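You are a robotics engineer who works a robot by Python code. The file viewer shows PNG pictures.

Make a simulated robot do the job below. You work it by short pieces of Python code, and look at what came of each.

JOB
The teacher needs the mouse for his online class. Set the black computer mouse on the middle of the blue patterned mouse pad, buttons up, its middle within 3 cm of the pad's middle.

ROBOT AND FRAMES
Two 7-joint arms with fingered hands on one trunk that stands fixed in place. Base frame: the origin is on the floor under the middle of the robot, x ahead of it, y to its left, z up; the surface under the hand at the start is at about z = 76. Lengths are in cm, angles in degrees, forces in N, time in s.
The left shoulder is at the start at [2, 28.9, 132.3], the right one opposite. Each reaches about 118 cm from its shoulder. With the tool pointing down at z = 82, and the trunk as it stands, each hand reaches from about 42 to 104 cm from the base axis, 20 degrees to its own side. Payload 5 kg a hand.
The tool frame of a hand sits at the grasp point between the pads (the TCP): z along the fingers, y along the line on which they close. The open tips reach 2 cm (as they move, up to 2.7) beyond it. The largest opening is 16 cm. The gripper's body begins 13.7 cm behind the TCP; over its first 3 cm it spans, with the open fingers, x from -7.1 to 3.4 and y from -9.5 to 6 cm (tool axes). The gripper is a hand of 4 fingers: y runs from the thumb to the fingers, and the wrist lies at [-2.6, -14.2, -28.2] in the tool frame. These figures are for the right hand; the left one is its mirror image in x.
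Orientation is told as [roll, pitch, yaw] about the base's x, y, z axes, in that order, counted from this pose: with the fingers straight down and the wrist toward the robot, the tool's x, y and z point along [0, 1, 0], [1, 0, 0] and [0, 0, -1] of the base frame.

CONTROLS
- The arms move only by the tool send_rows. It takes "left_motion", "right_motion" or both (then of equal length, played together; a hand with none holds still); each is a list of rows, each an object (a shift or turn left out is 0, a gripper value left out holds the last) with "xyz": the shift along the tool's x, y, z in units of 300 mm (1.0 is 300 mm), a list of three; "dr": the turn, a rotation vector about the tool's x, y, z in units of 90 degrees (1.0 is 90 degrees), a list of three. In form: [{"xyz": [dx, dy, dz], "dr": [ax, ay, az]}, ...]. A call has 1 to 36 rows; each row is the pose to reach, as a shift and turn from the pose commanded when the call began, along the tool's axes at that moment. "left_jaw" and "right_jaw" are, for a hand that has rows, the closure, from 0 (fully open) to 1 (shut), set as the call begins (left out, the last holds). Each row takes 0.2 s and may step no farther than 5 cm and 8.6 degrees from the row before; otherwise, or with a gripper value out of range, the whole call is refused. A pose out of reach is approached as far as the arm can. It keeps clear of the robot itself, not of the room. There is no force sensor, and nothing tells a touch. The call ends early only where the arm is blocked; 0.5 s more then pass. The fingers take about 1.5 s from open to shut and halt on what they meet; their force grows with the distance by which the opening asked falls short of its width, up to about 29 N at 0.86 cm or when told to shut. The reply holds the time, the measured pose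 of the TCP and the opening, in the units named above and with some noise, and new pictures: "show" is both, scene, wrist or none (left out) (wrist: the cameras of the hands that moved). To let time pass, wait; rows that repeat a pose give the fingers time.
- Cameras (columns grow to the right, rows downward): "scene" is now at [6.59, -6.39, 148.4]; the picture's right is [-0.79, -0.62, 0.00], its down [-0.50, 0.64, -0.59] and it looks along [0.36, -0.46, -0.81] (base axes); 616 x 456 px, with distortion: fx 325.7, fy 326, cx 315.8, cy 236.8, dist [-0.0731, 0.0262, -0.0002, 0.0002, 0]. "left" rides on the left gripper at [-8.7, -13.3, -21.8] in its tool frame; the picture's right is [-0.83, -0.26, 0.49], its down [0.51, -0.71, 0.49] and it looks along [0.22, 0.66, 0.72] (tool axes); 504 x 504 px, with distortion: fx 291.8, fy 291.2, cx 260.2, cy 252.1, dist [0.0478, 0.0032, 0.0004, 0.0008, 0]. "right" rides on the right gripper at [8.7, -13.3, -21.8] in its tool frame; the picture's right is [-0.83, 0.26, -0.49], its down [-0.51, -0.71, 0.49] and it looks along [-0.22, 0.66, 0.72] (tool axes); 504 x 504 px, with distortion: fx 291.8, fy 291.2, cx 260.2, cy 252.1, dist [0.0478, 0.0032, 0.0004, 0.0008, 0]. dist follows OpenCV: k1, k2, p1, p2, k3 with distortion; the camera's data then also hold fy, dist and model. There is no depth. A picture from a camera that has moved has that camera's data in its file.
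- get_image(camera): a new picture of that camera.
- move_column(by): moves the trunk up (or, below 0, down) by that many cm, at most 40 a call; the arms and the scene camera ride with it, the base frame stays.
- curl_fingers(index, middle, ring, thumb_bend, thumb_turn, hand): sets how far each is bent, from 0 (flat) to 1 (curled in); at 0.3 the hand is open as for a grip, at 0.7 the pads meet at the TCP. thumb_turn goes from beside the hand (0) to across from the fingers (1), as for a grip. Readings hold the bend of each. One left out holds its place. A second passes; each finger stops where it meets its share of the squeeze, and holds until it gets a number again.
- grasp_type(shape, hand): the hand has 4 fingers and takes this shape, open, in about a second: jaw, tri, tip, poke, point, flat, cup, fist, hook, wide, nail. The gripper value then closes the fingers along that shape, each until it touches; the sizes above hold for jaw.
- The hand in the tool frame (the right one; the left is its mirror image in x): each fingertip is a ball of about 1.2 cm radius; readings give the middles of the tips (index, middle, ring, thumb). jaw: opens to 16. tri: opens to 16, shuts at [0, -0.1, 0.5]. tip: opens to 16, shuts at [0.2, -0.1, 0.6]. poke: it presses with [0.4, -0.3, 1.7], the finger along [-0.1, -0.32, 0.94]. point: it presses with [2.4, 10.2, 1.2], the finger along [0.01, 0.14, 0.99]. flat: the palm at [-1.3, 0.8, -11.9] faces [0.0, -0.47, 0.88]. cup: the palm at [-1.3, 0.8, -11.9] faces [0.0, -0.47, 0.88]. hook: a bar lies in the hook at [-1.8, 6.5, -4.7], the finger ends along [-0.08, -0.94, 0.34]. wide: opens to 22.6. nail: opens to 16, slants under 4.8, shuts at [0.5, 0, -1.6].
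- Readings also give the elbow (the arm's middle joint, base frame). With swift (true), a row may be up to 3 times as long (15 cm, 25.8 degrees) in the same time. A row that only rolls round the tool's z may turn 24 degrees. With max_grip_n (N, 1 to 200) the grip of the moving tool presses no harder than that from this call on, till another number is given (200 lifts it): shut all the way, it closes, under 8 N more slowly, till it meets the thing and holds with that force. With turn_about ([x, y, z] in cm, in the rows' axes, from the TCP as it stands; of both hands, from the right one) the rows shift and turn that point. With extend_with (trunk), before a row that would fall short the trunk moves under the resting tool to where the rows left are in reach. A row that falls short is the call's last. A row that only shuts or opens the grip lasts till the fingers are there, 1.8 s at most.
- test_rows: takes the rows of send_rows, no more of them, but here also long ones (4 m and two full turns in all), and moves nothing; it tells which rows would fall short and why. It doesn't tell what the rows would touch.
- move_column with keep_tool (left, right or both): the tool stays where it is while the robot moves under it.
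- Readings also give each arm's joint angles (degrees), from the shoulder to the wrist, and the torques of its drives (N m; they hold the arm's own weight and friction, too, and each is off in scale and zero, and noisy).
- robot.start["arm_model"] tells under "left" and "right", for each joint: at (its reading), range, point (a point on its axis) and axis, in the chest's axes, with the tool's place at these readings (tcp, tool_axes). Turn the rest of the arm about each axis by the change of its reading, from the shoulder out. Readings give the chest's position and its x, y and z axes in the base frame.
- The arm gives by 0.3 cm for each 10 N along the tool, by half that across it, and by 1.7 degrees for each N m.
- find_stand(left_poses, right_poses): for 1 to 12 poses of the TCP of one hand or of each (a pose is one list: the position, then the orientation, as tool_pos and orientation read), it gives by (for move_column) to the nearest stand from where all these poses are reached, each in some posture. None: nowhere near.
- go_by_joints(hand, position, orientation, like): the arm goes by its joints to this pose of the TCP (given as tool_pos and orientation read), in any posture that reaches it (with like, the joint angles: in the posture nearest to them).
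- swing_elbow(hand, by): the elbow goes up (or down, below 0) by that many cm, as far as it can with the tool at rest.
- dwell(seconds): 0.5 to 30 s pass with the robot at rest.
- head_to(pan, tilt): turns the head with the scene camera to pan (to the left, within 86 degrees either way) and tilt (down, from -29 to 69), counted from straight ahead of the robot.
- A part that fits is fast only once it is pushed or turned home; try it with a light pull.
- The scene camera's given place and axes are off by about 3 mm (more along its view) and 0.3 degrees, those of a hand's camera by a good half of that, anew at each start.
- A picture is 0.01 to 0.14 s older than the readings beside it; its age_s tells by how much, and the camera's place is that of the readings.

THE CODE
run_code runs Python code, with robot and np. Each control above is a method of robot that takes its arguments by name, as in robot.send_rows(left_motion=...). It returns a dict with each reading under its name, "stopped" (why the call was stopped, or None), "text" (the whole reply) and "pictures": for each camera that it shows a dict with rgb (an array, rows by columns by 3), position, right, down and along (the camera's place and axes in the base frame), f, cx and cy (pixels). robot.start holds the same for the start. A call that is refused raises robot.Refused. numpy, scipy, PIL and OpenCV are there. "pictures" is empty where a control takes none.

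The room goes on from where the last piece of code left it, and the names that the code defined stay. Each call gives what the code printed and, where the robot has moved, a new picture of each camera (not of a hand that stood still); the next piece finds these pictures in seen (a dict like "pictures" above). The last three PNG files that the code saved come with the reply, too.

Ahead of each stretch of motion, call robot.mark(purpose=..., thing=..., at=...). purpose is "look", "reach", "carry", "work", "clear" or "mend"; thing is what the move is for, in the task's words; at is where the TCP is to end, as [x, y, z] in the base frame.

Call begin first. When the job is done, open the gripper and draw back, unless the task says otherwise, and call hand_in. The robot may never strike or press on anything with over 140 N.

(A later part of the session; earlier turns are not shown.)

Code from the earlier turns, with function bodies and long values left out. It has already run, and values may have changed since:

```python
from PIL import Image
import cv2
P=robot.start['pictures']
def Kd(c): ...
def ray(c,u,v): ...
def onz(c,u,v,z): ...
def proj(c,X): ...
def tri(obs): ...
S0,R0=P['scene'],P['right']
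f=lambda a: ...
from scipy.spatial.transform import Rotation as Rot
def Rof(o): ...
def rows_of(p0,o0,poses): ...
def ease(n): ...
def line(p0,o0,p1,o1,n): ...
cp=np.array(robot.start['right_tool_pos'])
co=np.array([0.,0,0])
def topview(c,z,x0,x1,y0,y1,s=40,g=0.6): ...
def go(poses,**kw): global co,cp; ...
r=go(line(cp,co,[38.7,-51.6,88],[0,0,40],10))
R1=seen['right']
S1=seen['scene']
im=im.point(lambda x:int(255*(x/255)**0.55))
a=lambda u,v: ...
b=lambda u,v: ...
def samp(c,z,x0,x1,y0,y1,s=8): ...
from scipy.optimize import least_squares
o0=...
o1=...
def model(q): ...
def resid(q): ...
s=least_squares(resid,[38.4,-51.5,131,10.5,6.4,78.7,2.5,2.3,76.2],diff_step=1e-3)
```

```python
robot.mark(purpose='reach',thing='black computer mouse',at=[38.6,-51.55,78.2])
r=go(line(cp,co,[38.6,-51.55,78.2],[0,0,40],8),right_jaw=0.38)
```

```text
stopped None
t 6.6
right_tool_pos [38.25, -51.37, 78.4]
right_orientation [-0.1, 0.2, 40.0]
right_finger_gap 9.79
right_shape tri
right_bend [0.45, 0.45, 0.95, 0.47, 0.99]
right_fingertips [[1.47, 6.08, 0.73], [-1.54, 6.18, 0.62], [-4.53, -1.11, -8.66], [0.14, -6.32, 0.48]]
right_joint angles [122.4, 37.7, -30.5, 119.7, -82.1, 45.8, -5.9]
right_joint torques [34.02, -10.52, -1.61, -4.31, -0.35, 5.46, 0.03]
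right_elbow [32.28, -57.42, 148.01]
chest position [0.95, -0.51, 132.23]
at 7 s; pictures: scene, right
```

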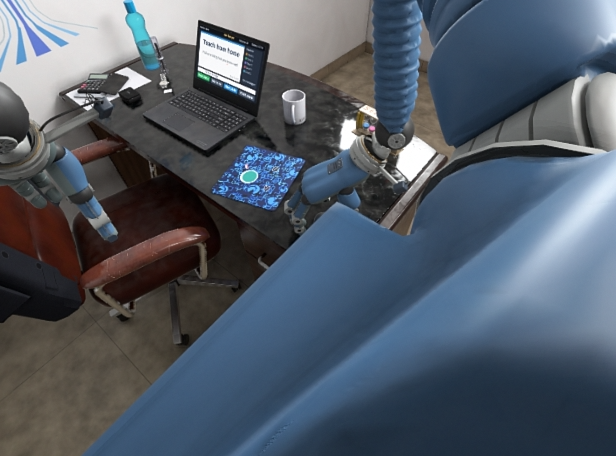

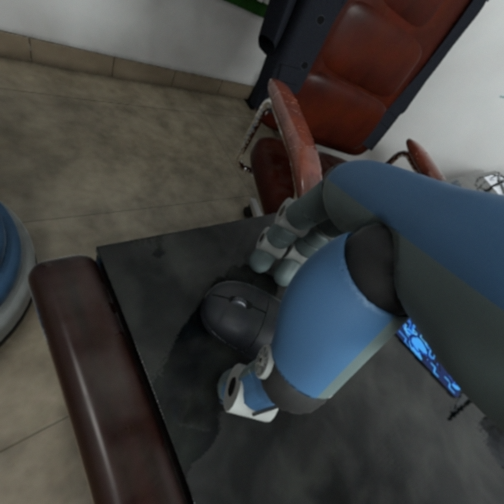

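```python
robot.mark(purpose='reach',thing='black computer mouse',at=[38.6,-51.55,77.8])
r=go(line(cp,co,[38.85,-51.65,77.6],[0,0,40],2))
r=go([(cp,co)],right_jaw=1.0,max_grip_n=12)
```

```text
stopped None
t 7.6
right_tool_pos [38.6, -51.54, 78.05]
right_orientation [0.0, -0.2, 40.0]
right_finger_gap 9.73
right_shape tri
right_bend [0.45, 0.46, 0.95, 0.47, 0.99]
right_fingertips [[1.47, 6.08, 0.73], [-1.6, 6.12, 0.59], [-4.53, -1.11, -8.66], [0.14, -6.32, 0.48]]
right_joint angles [121.6, 38.2, -29.9, 118.8, -82.5, 46.1, -5.7]
right_joint torques [32.96, -10.84, -1.1, -4.04, -0.54, 4.61, 0.02]
right_elbow [32.72, -57.91, 147.64]
chest position [0.9, -0.48, 132.23]
stopped None
t 8.5
right_tool_pos [38.78, -51.47, 78.02]
right_orientation [0.1, -0.2, 39.9]
right_finger_gap 8.28
right_shape tri
right_bend [0.5, 0.5, 0.95, 0.48, 1.0]
right_fingertips [[1.46, 5.15, 0.68], [-1.47, 5.22, 0.58], [-4.53, -1.11, -8.66], [0.05, -5.69, 0.46]]
right_joint angles [121.7, 38.0, -29.9, 118.8, -82.4, 45.9, -5.5]
right_joint torques [31.0, -10.77, -1.18, -4.52, -0.52, 4.17, -0.14]
right_elbow [32.75, -57.7, 147.82]
chest position [0.92, -0.46, 132.23]
at 8 s; pictures: scene, right
```

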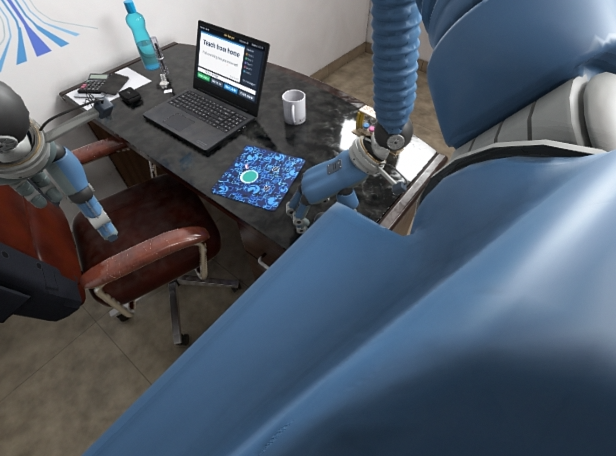

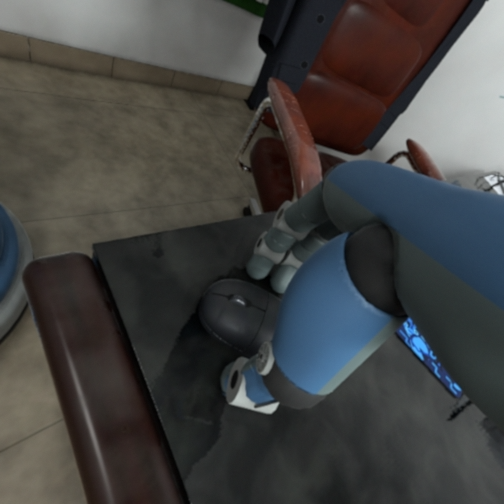

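```python
r=robot.get_image(camera='right');print(r['text'])
R2=r['pictures']['right']
im=Image.fromarray(R2['rgb']).crop((170,220,350,430)).resize((1080,1260),Image.BICUBIC)
im=im.point(lambda x:int(255*(x/255)**0.55));im.save('r.png')
```

```text
taken
at 8 s; pictures: r.png
```

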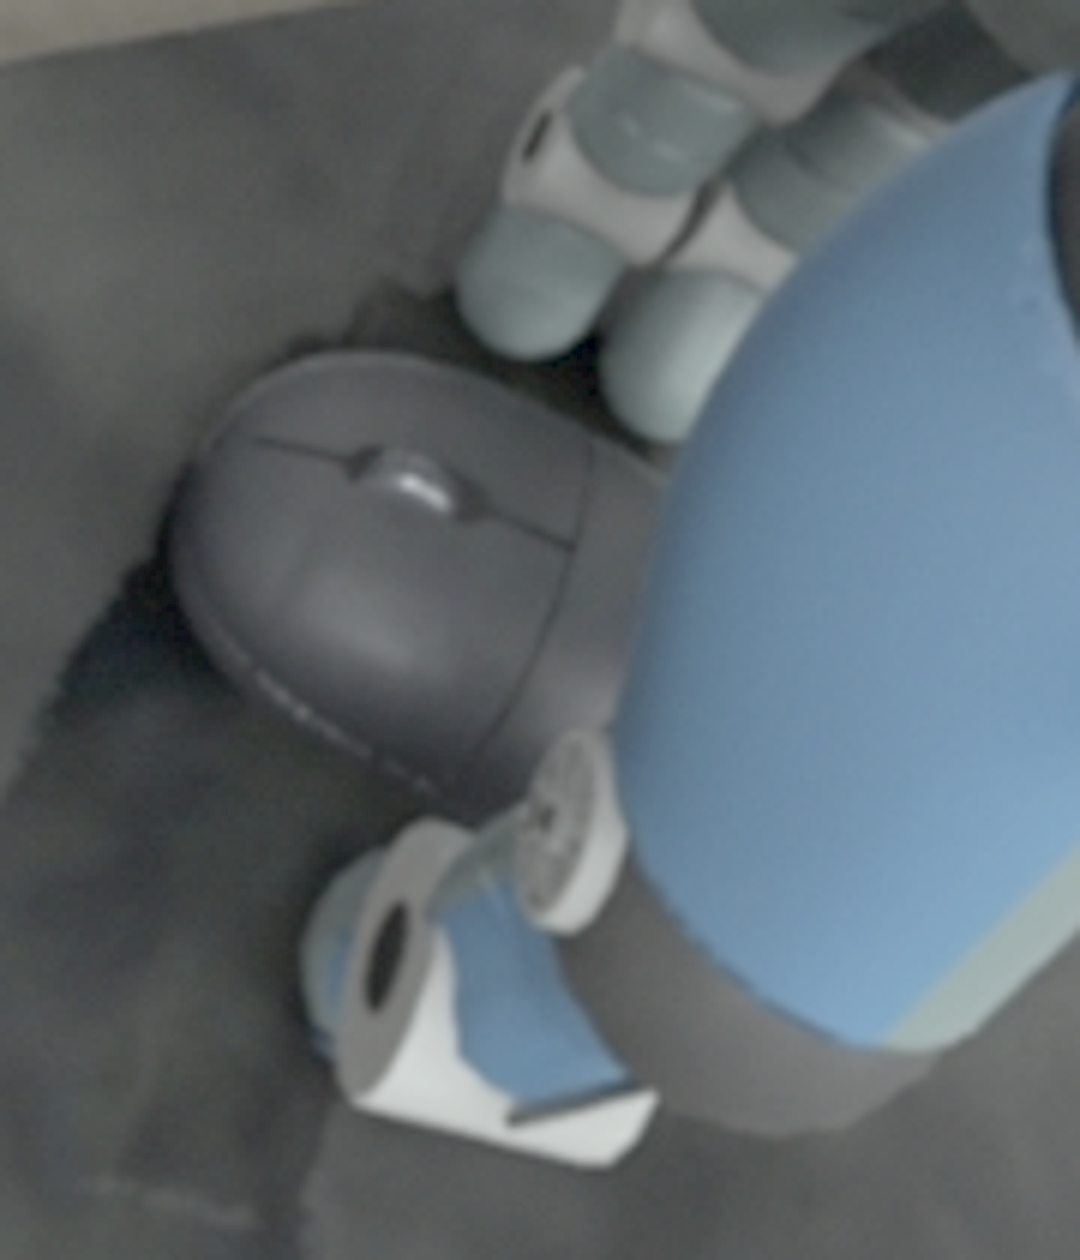

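```python
robot.mark(purpose='mend',thing='black computer mouse',at=[38.6,-51.55,78.3])
p=[38.7,-51.65,78.15]
r=go([(p,co)]*3,right_jaw=1.0,max_grip_n=12)
```

```text
stopped None
t 9.8
right_tool_pos [38.56, -51.48, 78.58]
right_orientation [-0.1, 0.0, 39.9]
right_finger_gap 5.16
right_shape tri
right_bend [0.58, 0.58, 0.95, 0.55, 1.0]
right_fingertips [[1.52, 3.55, 0.62], [-1.47, 3.6, 0.6], [-4.53, -1.08, -8.79], [0.03, -4.47, 0.52]]
right_joint angles [122.4, 37.6, -30.5, 119.4, -82.6, 46.0, -5.3]
right_joint torques [33.48, -10.49, -1.66, -4.63, -0.53, 5.42, 0.11]
right_elbow [32.48, -57.75, 148.23]
chest position [0.94, -0.5, 132.23]
at 10 s; pictures: scene, right
```

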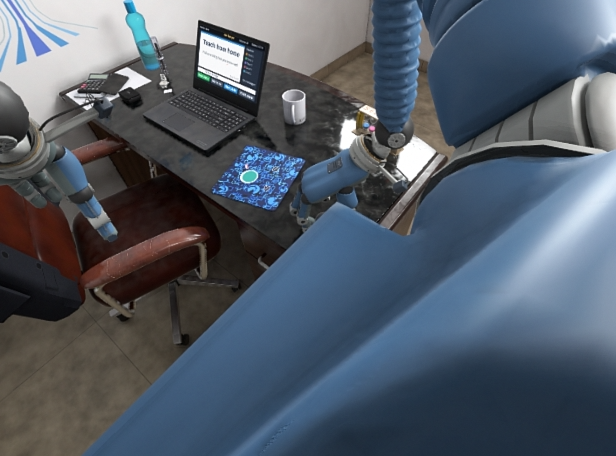

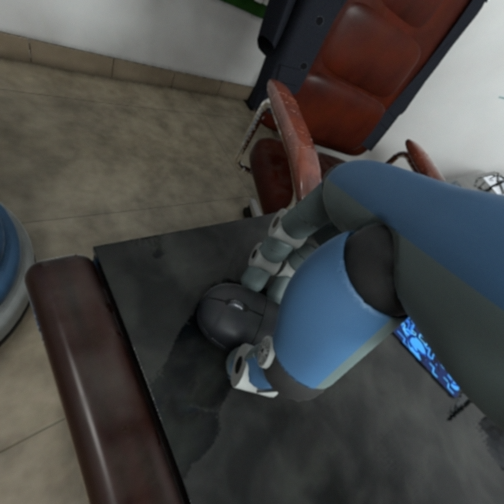

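```python
R3=seen['right']
def zoom(c,name='r.png',box=(170,220,350,430)):
    im=Image.fromarray(c['rgb']).crop(box).resize(((box[2]-box[0])*6,(box[3]-box[1])*6),Image.BICUBIC)
    im=im.point(lambda x:int(255*(x/255)**0.55));im.save(name)
zoom(R3)
Image.fromarray(np.hstack([topview(R2,79.1,28,48,-60,-42),topview(R3,79.1,28,48,-60,-42)])).save('s.png')
```

```text
at 10 s; pictures: r.png, s.png
```

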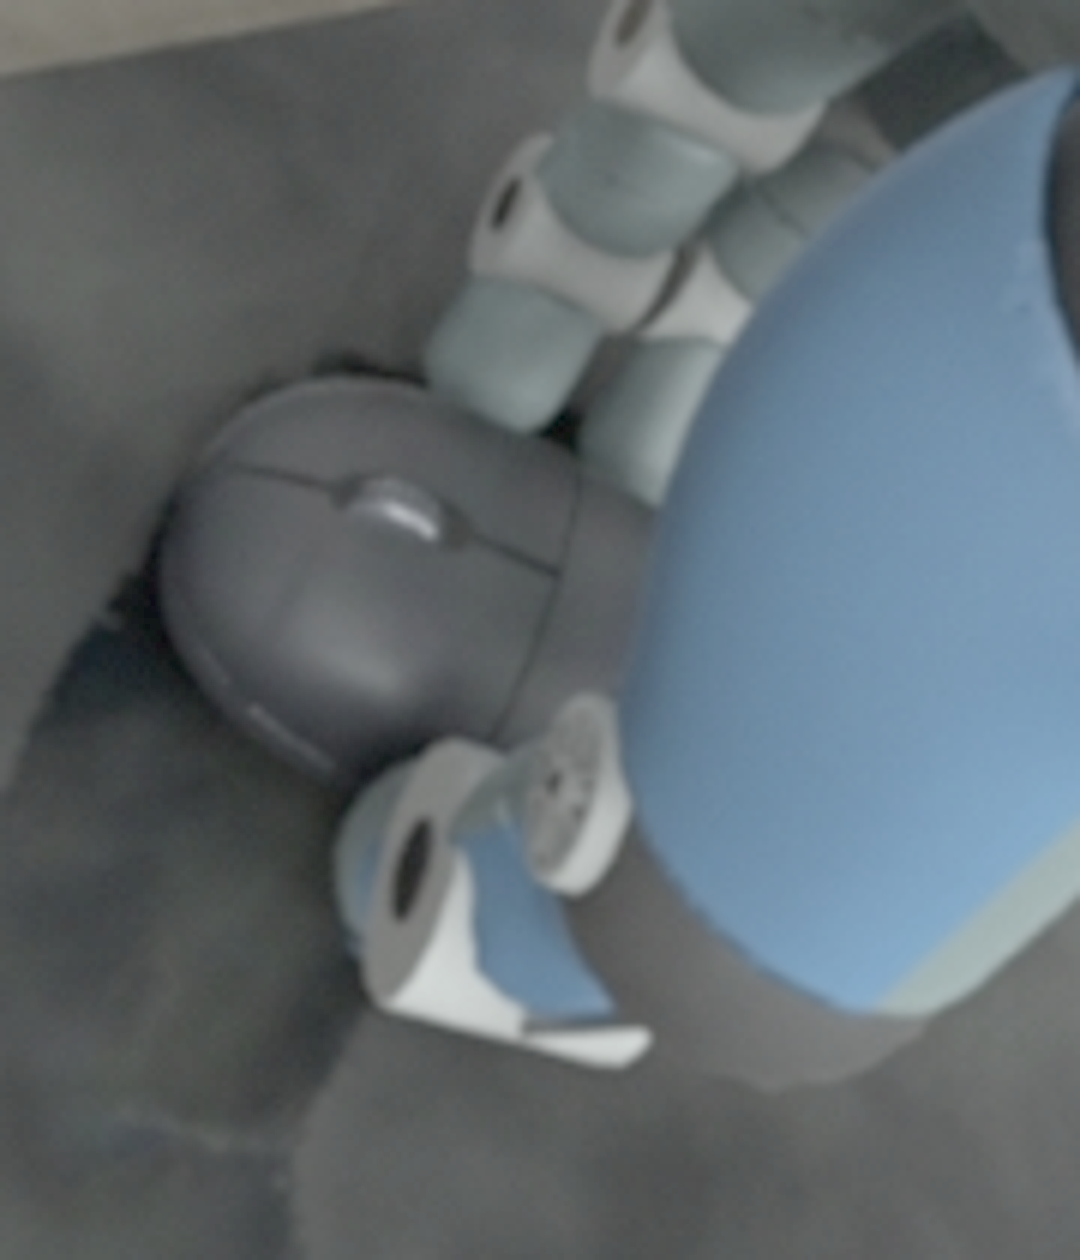

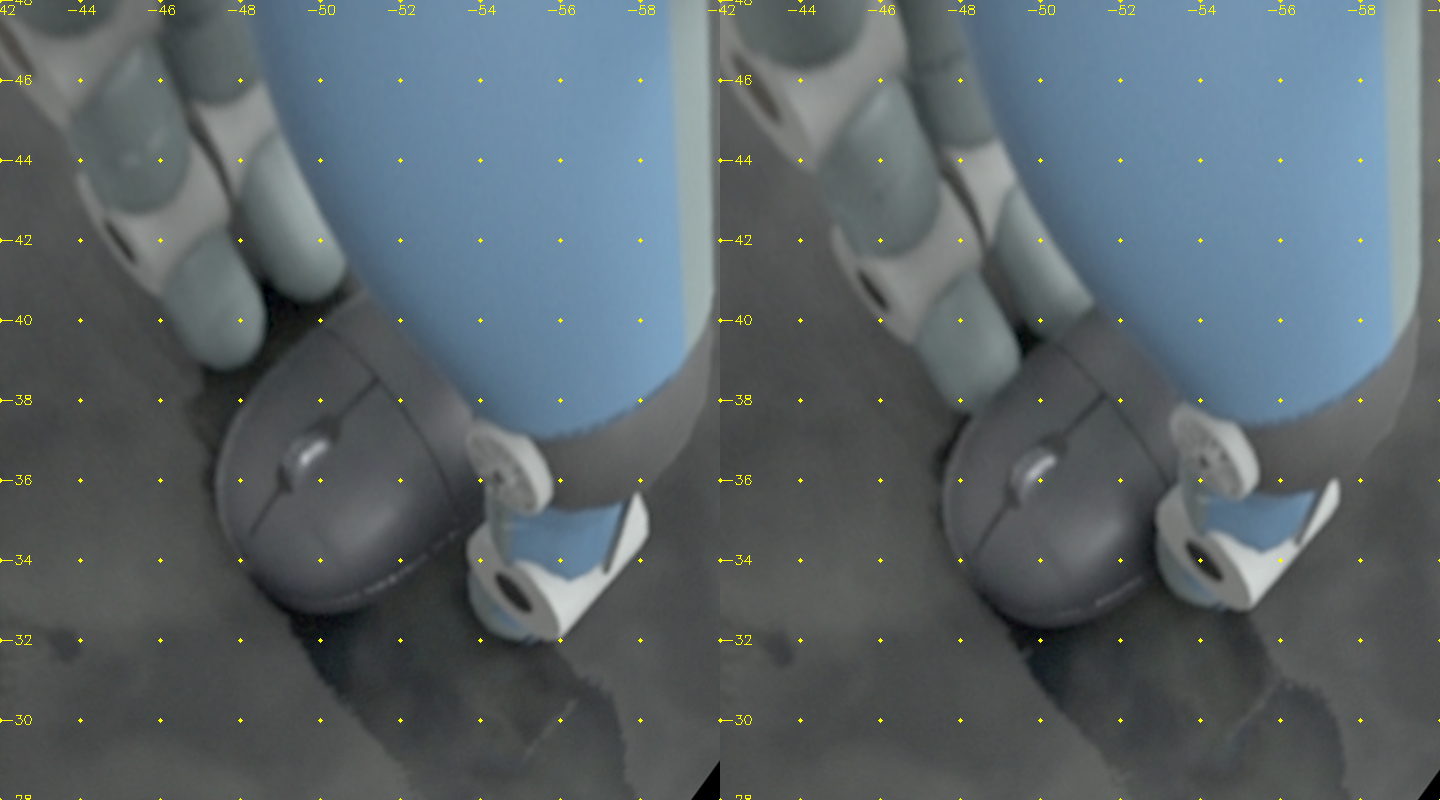

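```python
robot.mark(purpose='carry',thing='black computer mouse',at=[68.6,-56.1,78.8])
r=go(line(cp,co,cp+[0,0,3.5],co,6))
R4=robot.get_image(camera='right')['pictures']['right'];zoom(R4)
```

```text
stopped None
t 11.7
right_tool_pos [38.55, -51.58, 81.9]
right_orientation [-0.1, 0.0, 39.9]
right_finger_gap 2.13
right_shape tri
right_bend [0.67, 0.66, 0.95, 0.63, 1.0]
right_fingertips [[1.55, 1.85, 0.62], [-1.61, 2.09, 0.68], [-4.52, -1.12, -8.74], [0.06, -2.7, 0.39]]
right_joint angles [127.1, 35.0, -34.3, 121.9, -85.0, 46.7, -2.3]
right_joint torques [34.48, -13.33, -2.23, -5.74, -0.52, 5.45, 0.03]
right_elbow [32.1, -55.83, 151.47]
chest position [0.94, -0.5, 132.23]
at 12 s; pictures: scene, right, r.png
```

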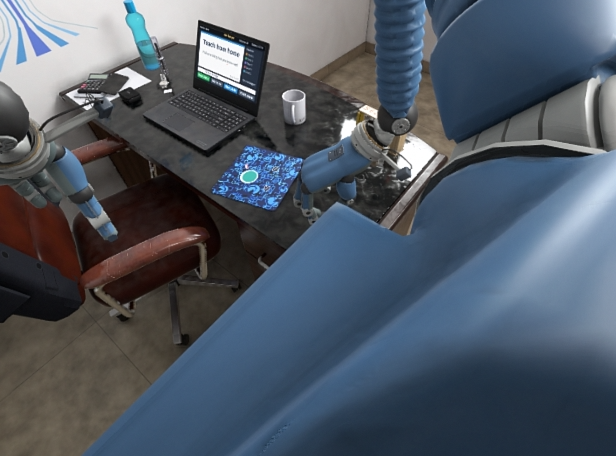

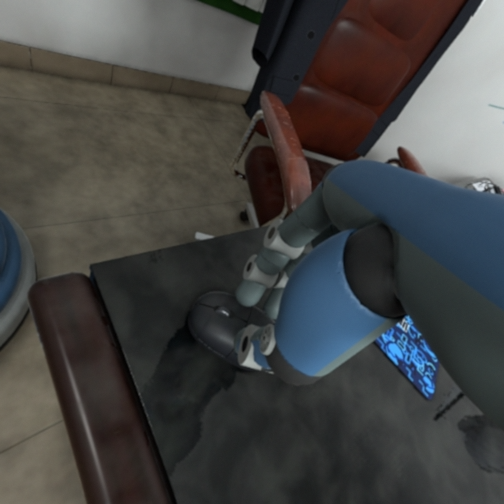

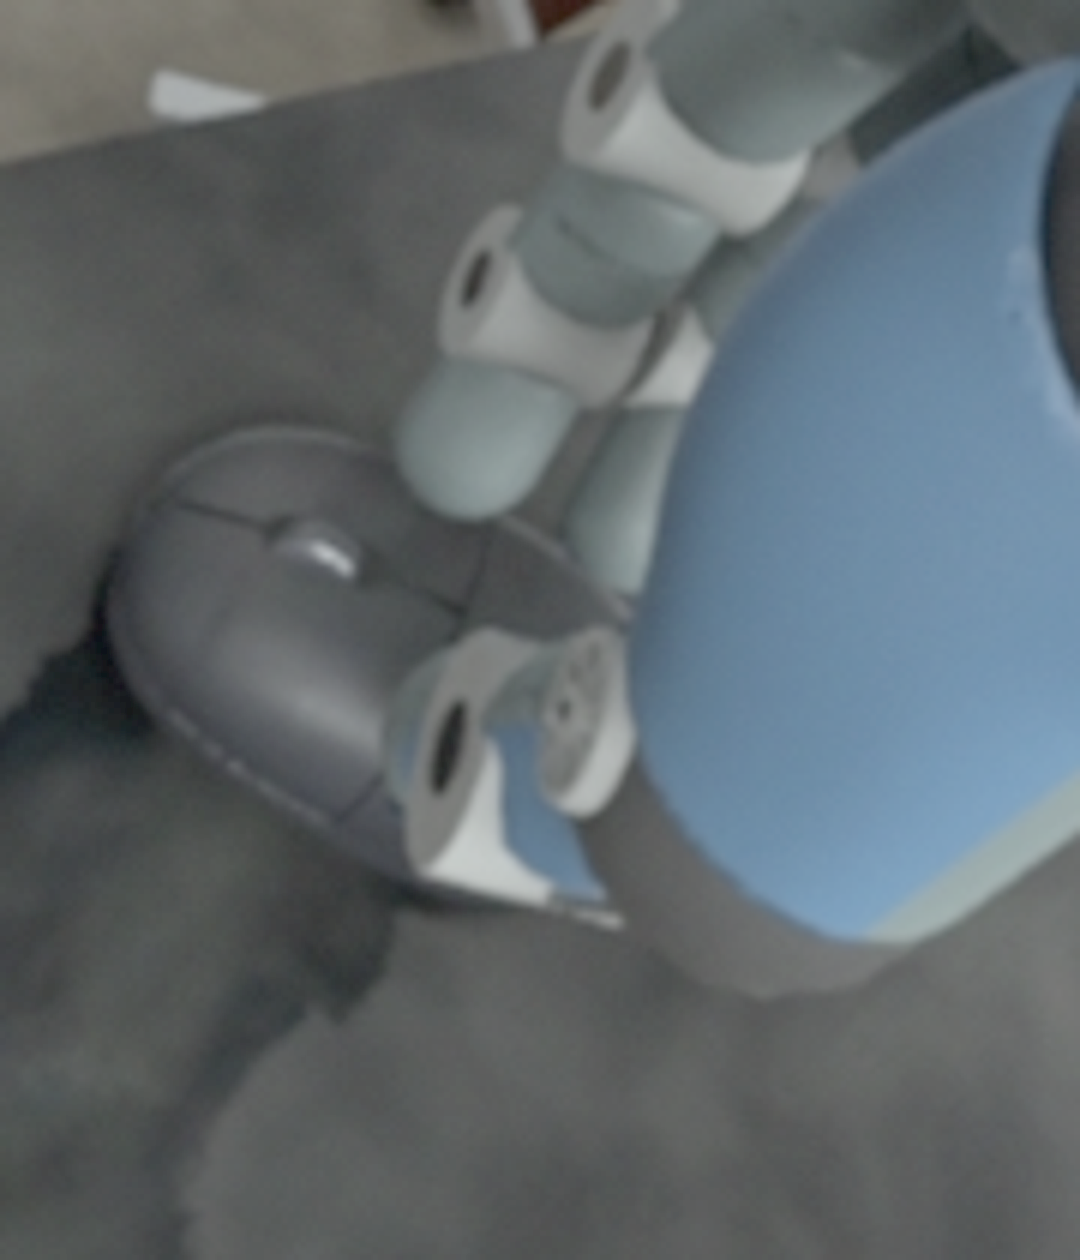

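```python
Image.fromarray(np.hstack([topview(R1,76.5,28,48,-60,-42),topview(R4,76.5,28,48,-60,-42)])).save('s.png')
# averaged picture for less grain
ims=[robot.get_image(camera='right')['pictures']['right'] for i in range(8)]
R4a=dict(ims[0]);R4a['rgb']=np.mean([i['rgb'] for i in ims],0)
for k in('position','right','down','along'):R4a[k]=np.mean([i[k] for i in ims],0)
print([i['position'] for i in ims])
A=R4a['rgb'][280:390,175:295];A=cv2.resize(A,None,fx=10,fy=10,interpolation=cv2.INTER_CUBIC)
Image.fromarray(np.clip((A-15)*3.0,0,255).astype(np.uint8)).save('r.png')
views={'R0':R0,'R1':R1,'R2':R2,'R3':R3,'R4':R4a,'S0':S0}
def zfit(c1,c2,box):
  res=[]
  for z in np.arange(74,77.5,0.05):
    A=samp(c1,z,*box);B=samp(c2,z,*box)
    A=cv2.GaussianBlur(A,(0,0),1.5)-cv2.GaussianBlur(A,(0,0),12);B=cv2.GaussianBlur(B,(0,0),1.5)-cv2.GaussianBlur(B,(0,0),12)
    res.append((float(round(np.corrcoef(A.ravel(),B.ravel())[0,1],3)),float(round(z,2))))
  return max(res)
for n in['R1','R2','R4']:
    print(n,zfit(R0,views[n],(30,36,-63,-57)) if n=='R1' else '',zfit(R0,views[n],(38,48,-68,-60)),zfit(R1,views[n],(29,34,-58,-44)))
print('pad R0-S0',zfit(R0,S0,(60,76,-64,-48)),'R4-S0',zfit(R4a,S0,(60,64,-68,-62)),'R1-S0',zfit(R1,S0,(60,64,-68,-62)),'R0-R4',zfit(R0,R4a,(60,64,-68,-62)))
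```

```text
[array([ 22.68, -53.48, 103.7 ]), array([ 22.68, -53.48, 103.7 ]), array([ 22.68, -53.48, 103.7 ]), array([ 22.68, -53.48, 103.7 ]), array([ 22.68, -53.48, 103.7 ]), array([ 22.68, -53.48, 103.7 ]), array([ 22.68, -53.48, 103.7 ]), array([ 22.68, -53.48, 103.7 ])]
R1 (0.122, 74.0) (0.041, 77.45) (1.0, 77.45)
R2  (0.263, 75.7) (0.857, 75.05)
R4  (0.542, 75.5) (0.968, 75.55)
pad R0-S0 (0.954, 75.55) R4-S0 (0.958, 75.45) R1-S0 (0.824, 75.5) R0-R4 (0.984, 75.65)
at 12 s; pictures: s.png, r.png
```

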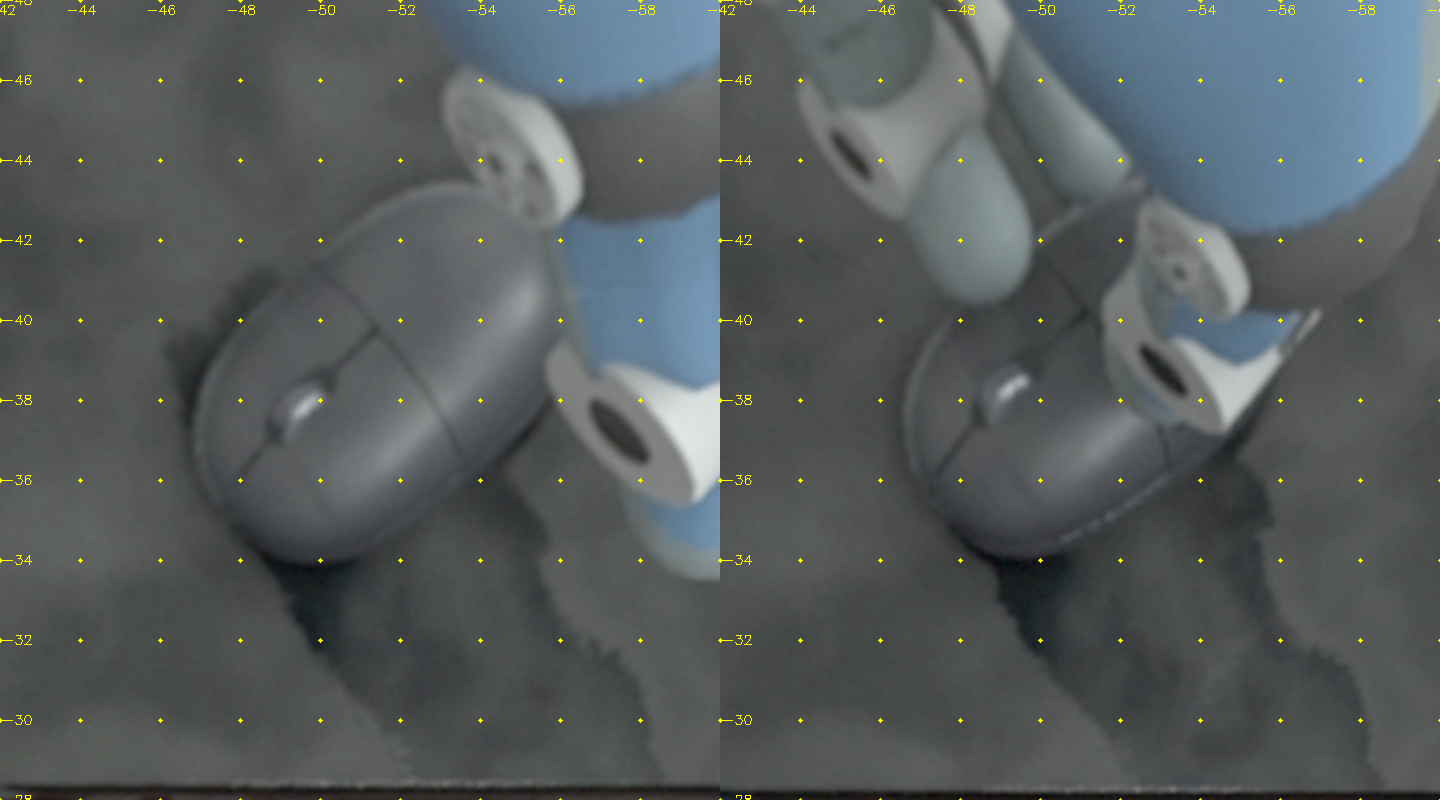

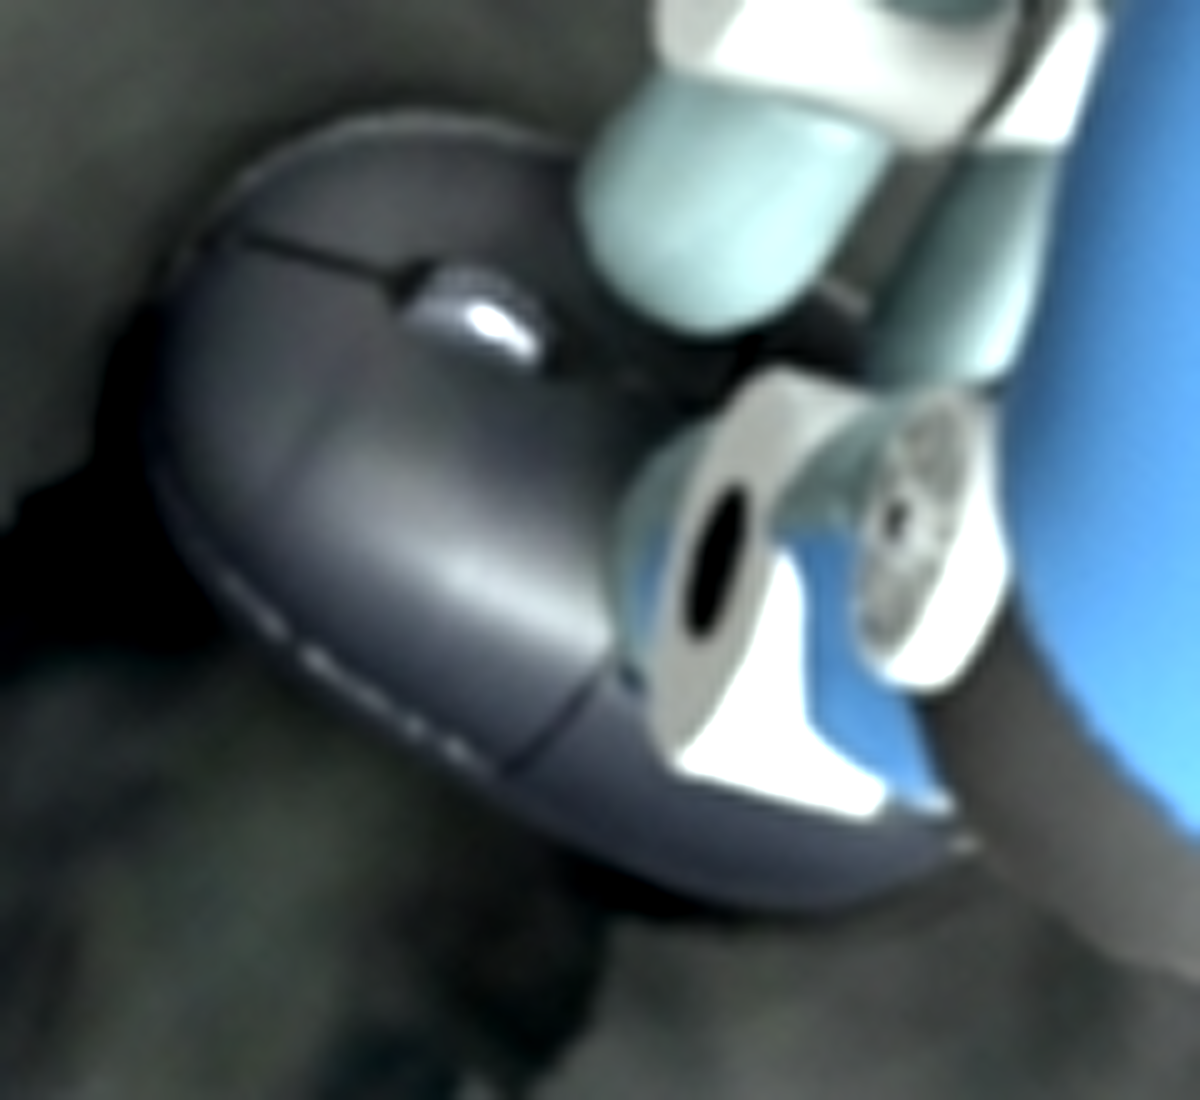

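```python
def overlay(c,pos,ori,tips,box,sc=8):
    A=cv2.resize(np.asarray(c['rgb'],np.float32)[box[1]:box[3],box[0]:box[2]],None,fx=sc,fy=sc,interpolation=cv2.INTER_CUBIC)
    A=(255*(np.clip(A,0,255)/255)**0.6).astype(np.uint8)
    R=Rof(ori)
    for t in tips:
        X=np.array(pos)+R@np.array(t);d=X-c['position'];d/=np.linalg.norm(d)
        e1=np.cross(d,[0,0,1]);e1/=np.linalg.norm(e1);e2=np.cross(d,e1)
        a_=np.linspace(0,2*np.pi,40)[:,None]
        for Xc,col in((X,(255,255,0)),):
            uv=(proj(c,Xc+1.2*(np.cos(a_)*e1+np.sin(a_)*e2))-[box[0],box[1]]+.5)*sc-.5
            cv2.polylines(A,[uv.astype(np.int32)],True,col,1)
    return A
A=overlay(R2,[38.78,-51.47,78.02],[0.1,-0.2,39.9],[[1.46,5.15,0.68],[-1.47,5.22,0.58],[0.05,-5.69,0.46]],(200,230,320,420),6)
B=overlay(R1,[38.68,-51.63,88.2],[-0.1,0.2,40],[[1.55,9.06,0.47],[-1.51,9.21,0.63],[-0.05,-9.36,0.31]],(180,200,320,480),6)
Image.fromarray(A).save('r.png');Image.fromarray(B).save('r2.png')
C=overlay(S1,[38.68,-51.63,88.2],[-0.1,0.2,40],[[1.55,9.06,0.47],[-1.51,9.21,0.63],[-0.05,-9.36,0.31]],(265,150,385,220),12)
Image.fromarray(C).save('s.png')
# seam profile
T=np.array([38.487,-51.543,79.156]);ax=np.array([np.cos(np.radians(130)),np.sin(np.radians(130)),0]);lat=np.array([np.cos(np.radians(40)),np.sin(np.radians(40)),0])
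def onplane(c,u,v):
    r=ray(c,u,v);p=c['position'];X=p+r*((T-p)@ax)/(r@ax);return ((X-T)@lat).round(2),X[2].round(2)
print([onplane(R1,*b(*p)) for p in [(753,345),(740,400),(725,460),(706,516),(680,590),(650,660),(610,725),(575,785),(540,828)]])
g=lambda u,v:(170+(u+.5)/6-.5,220+(v+.5)/6-.5)
print([onplane(R2,*g(*p)) for p in [(594,440),(588,490),(574,550),(555,610),(530,670),(505,720),(475,760),(450,790)]])
```

```text
[(np.float64(2.35), np.float64(78.51)), (np.float64(1.49), np.float64(78.85)), (np.float64(0.62), np.float64(79.18)), (np.float64(-0.11), np.float64(79.28)), (np.float64(-1.01), np.float64(79.36)), (np.float64(-1.79), np.float64(79.24)), (np.float64(-2.38), np.float64(78.67)), (np.float64(-2.95), np.float64(78.22)), (np.float64(-3.27), np.float64(77.51))]
[(np.float64(2.37), np.float64(78.56)), (np.float64(1.26), np.float64(78.91)), (np.float64(0.13), np.float64(79.04)), (np.float64(-0.86), np.float64(78.99)), (np.float64(-1.74), np.float64(78.72)), (np.float64(-2.4), np.float64(78.36)), (np.float64(-2.82), np.float64(77.7)), (np.float64(-3.11), np.float64(77.11))]
at 12 s; pictures: r.png, r2.png, s.png
```

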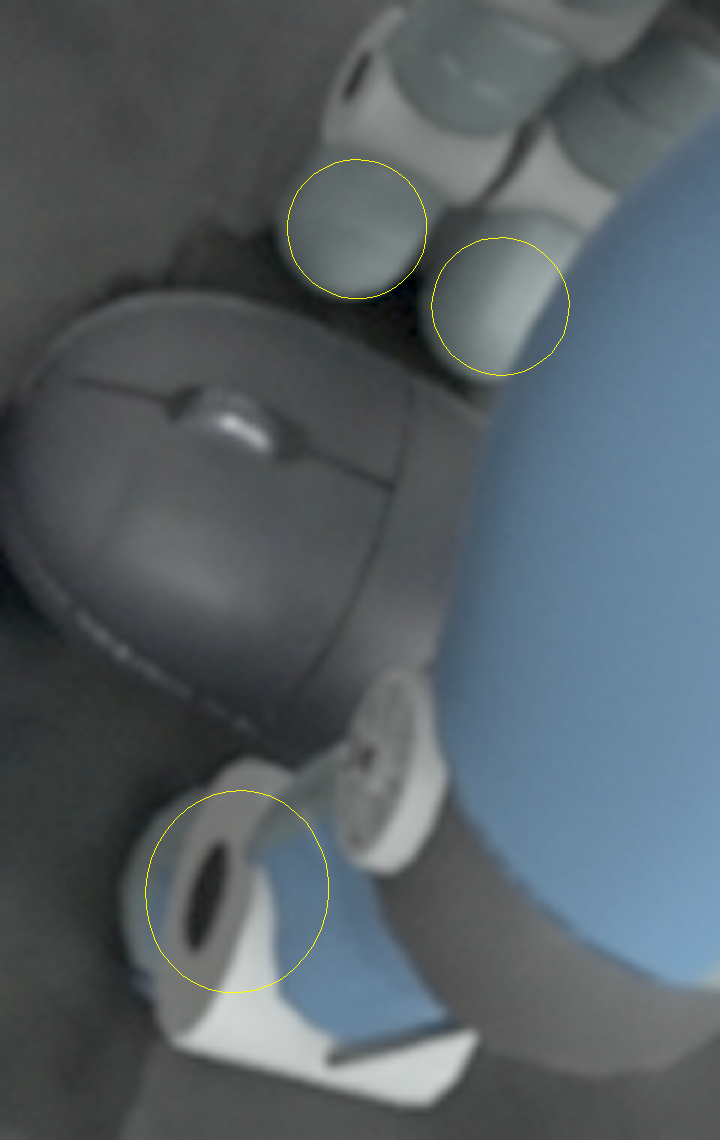

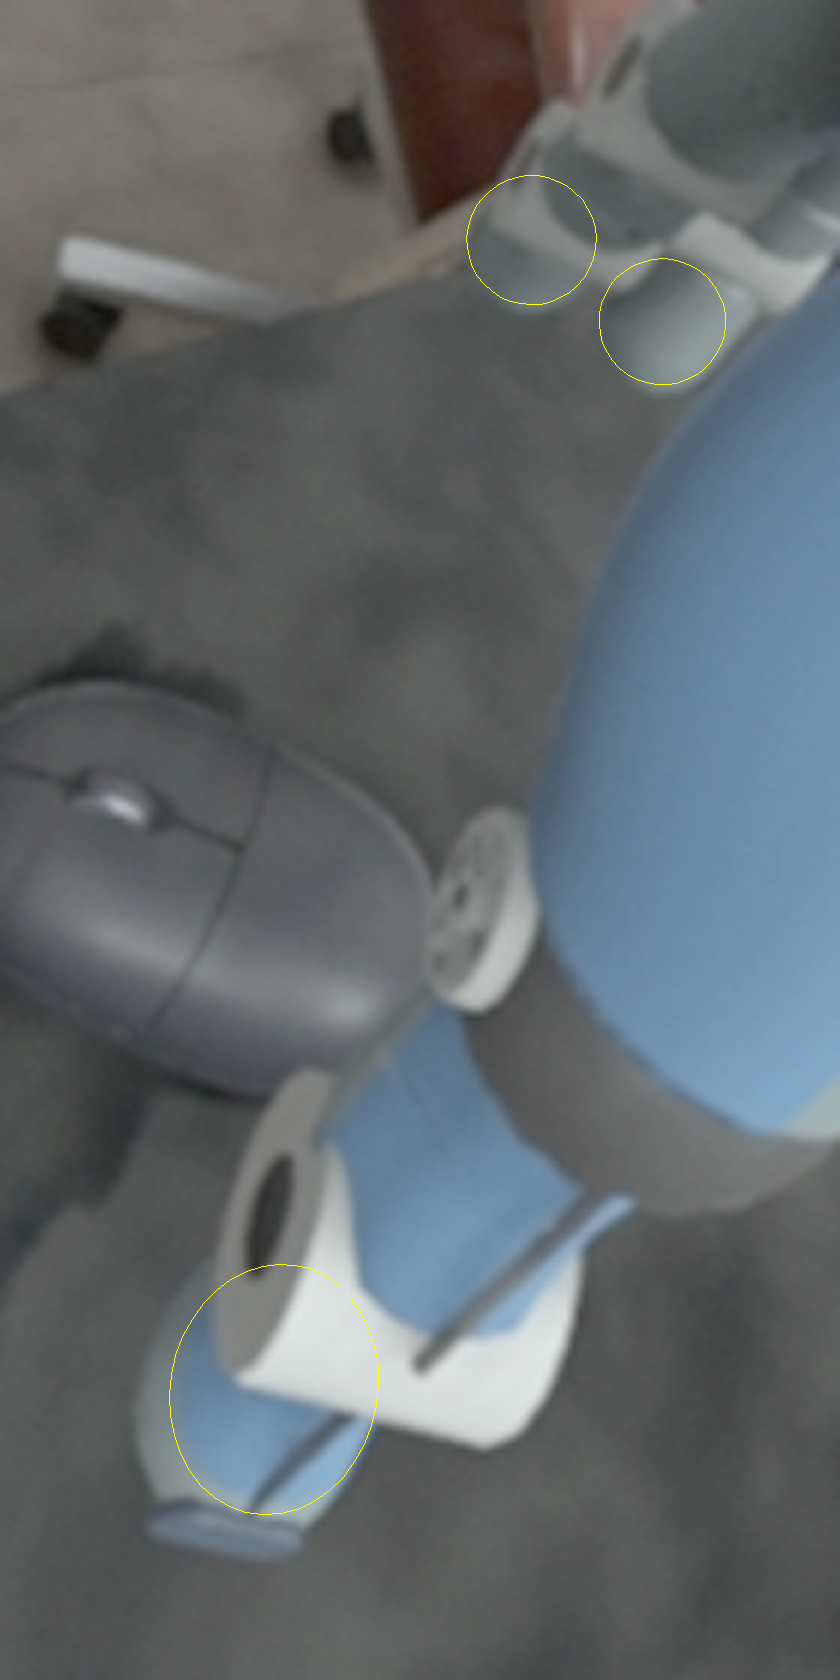

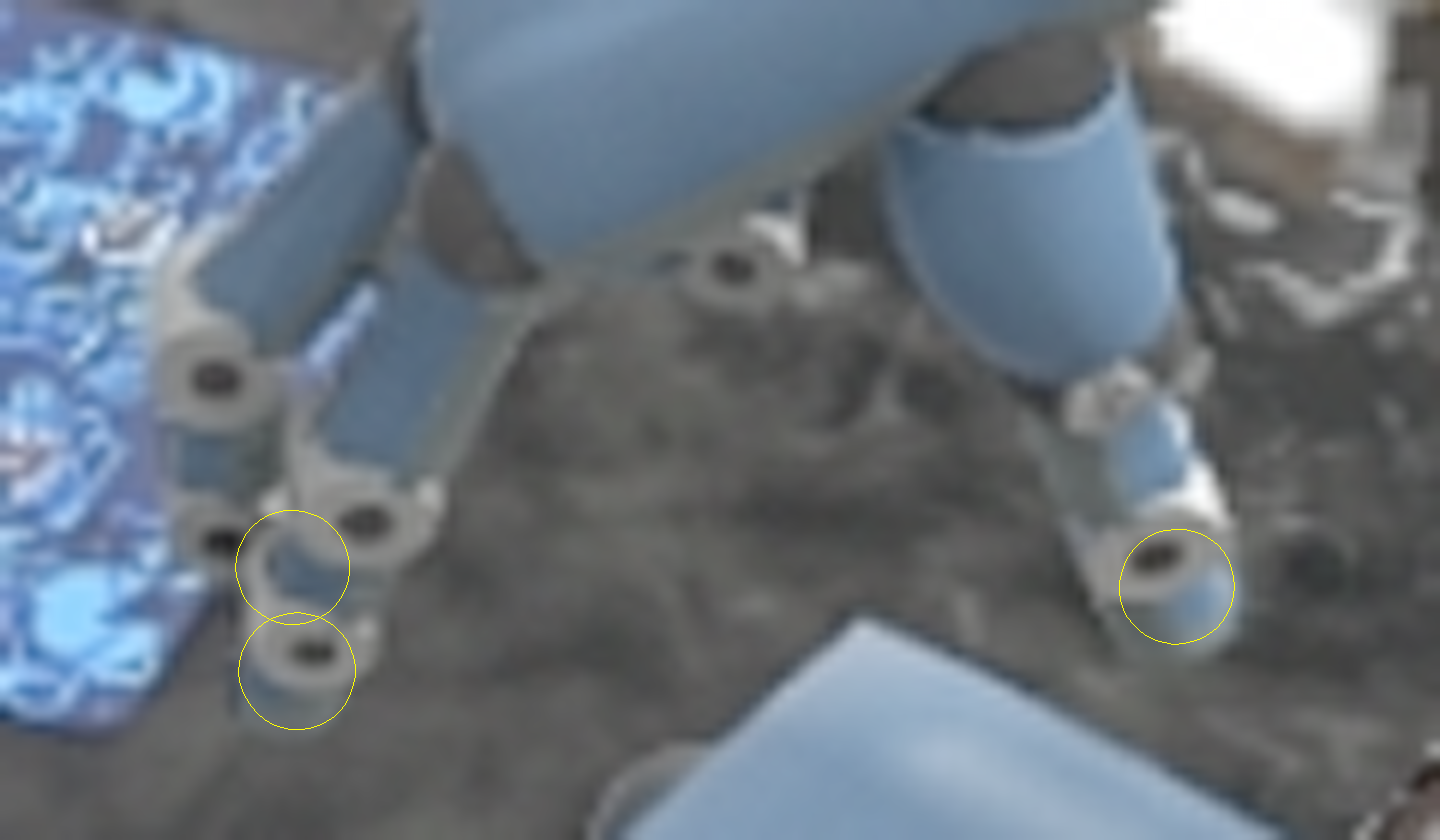

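```python
camT=dict(R1);camT.update(position=np.array([8.7,-13.3,-21.8]))
Rr=Rof([0.1,0,0])
for k in('right','down','along'):camT[k]=Rr.T@R0[k]
print(Rr.T@(R0['position']-np.array(robot.start['right_tool_pos'])))
def onx(u,v,x):
    r=ray(camT,u,v);p=camT['position'];return (p+r*(x-p[0])/r[0]).round(2)
h=lambda u,v:(180+(u+.5)/6-.5,200+(v+.5)/6-.5)
print('open thumb nail mid',[onx(*h(225,1545),x) for x in(-0.2,0,0.2)],'corner +x',[onx(*h(150,1532),x) for x in(.6,.8,1)],'IP',[onx(*h(270,1215),x) for x in(1.1,1.3,1.5)])
print('open idx DIP',[onx(*h(528,160),x) for x in(2.5,2.7,2.9)],'PIP',[onx(*h(622,68),x) for x in (2.7,3)])
print('R3 thumb IP',[onx(*g(412,868),x) for x in(1.1,1.3,1.5)],'idx DIP',[onx(*g(505,200),x) for x in(2.5,2.7,2.9)],'PIP',[onx(*g(630,15),x) for x in(2.7,3)])
print('R2 thumb IP',[onx(*g(388,955),x) for x in(1.1,1.3,1.5)],'idx DIP',[onx(*g(538,137),x) for x in(2.5,2.7,2.9)])
# Jacobian
M=robot.start['arm_model']['right']
def fk(q):
    pts=[np.array(p,float) for p in M['point']];axs=[np.array(a_,float) for a_ in M['axis']];tcp=np.array(M['tcp']);TA=np.array(M['tool_axes']).T
    for i in range(7):
        Rj=Rot.from_rotvec(axs[i]/np.linalg.norm(axs[i])*np.radians(q[i]-M['at'][i])).as_matrix();o=pts[i].copy()
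        for j in range(i+1,7):pts[j]=o+Rj@(pts[j]-o);axs[j]=Rj@axs[j]
        tcp=o+Rj@(tcp-o);TA=Rj@TA
    return pts,axs,tcp,TA
pts,axs,tcp,TA=fk([121.6,38.2,-29.9,118.8,-82.5,46.1,-5.7])
for n,t in(('thumb',[0,-6.3,2]),('index',[1.5,6.1,2]),('middle',[-1.5,6.1,2])):
    X=tcp+TA@np.array(t);print(n,[round(float(-np.cross(X-p,[0,0,10])@a_/100),2) for p,a_ in zip(pts,axs)])
S=robot.get_image(camera='scene')['pictures']['scene']
im=Image.fromarray(S['rgb']).crop((280,165,370,235)).resize((1440,1120),Image.BICUBIC);im.point(lambda x:int(255*(x/255)**0.6)).save('s.png')
im=Image.fromarray(S['rgb']).crop((10,150,130,250)).resize((1440,1200),Image.BICUBIC);im.point(lambda x:int(255*(x/255)**0.6)).save('r.png')
L=P['left'];im=Image.fromarray(L['rgb']).crop((190,180,340,480)).resize((750,1500),Image.BICUBIC);im.save('r2.png')
```

```text
[  8.67843642 -13.41       -22.01488681]
open thumb nail mid [array([ -0.2 , -10.7 ,   0.75]), array([  0.  , -10.76,   0.24]), array([  0.2 , -10.82,  -0.27])] corner +x [array([  0.6 , -10.82,   1.  ]), array([  0.8 , -10.89,   0.43]), array([  1.  , -10.95,  -0.13])] IP [array([ 1.1 , -7.98, -0.95]), array([ 1.3 , -8.12, -1.5 ]), array([ 1.5 , -8.26, -2.05])]
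open idx DIP [array([ 2.5 ,  9.66, -0.66]), array([ 2.7 ,  8.92, -1.35]), array([ 2.9 ,  8.18, -2.03])] PIP [array([ 2.7 ,  8.46, -4.54]), array([ 3.  ,  7.38, -5.4 ])]
R3 thumb IP [array([ 1.1 , -5.39, -1.26]), array([ 1.3, -5.6, -1.8]), array([ 1.5 , -5.81, -2.34])] idx DIP [array([2.5 , 6.53, 0.71]), array([ 2.7 ,  5.89, -0.01]), array([ 2.9 ,  5.25, -0.74])] PIP [array([ 2.7 ,  8.03, -3.14]), array([ 3.  ,  6.96, -4.07])]
R2 thumb IP [array([ 1.1 , -6.48, -1.38]), array([ 1.3 , -6.66, -1.92]), array([ 1.5 , -6.83, -2.45])] idx DIP [array([2.5 , 7.72, 0.16]), array([ 2.7 ,  7.04, -0.55]), array([ 2.9 ,  6.36, -1.26])]
thumb [-3.17, 1.39, -0.19, -0.09, 0.08, -0.81, -0.14]
index [-4.02, 0.91, -1.32, -0.17, 0.17, -2.03, -0.25]
middle [-4.21, 1.03, -1.29, 0.13, 0.13, -2.05, -0.07]
at 12 s; pictures: s.png, r.png, r2.png
```

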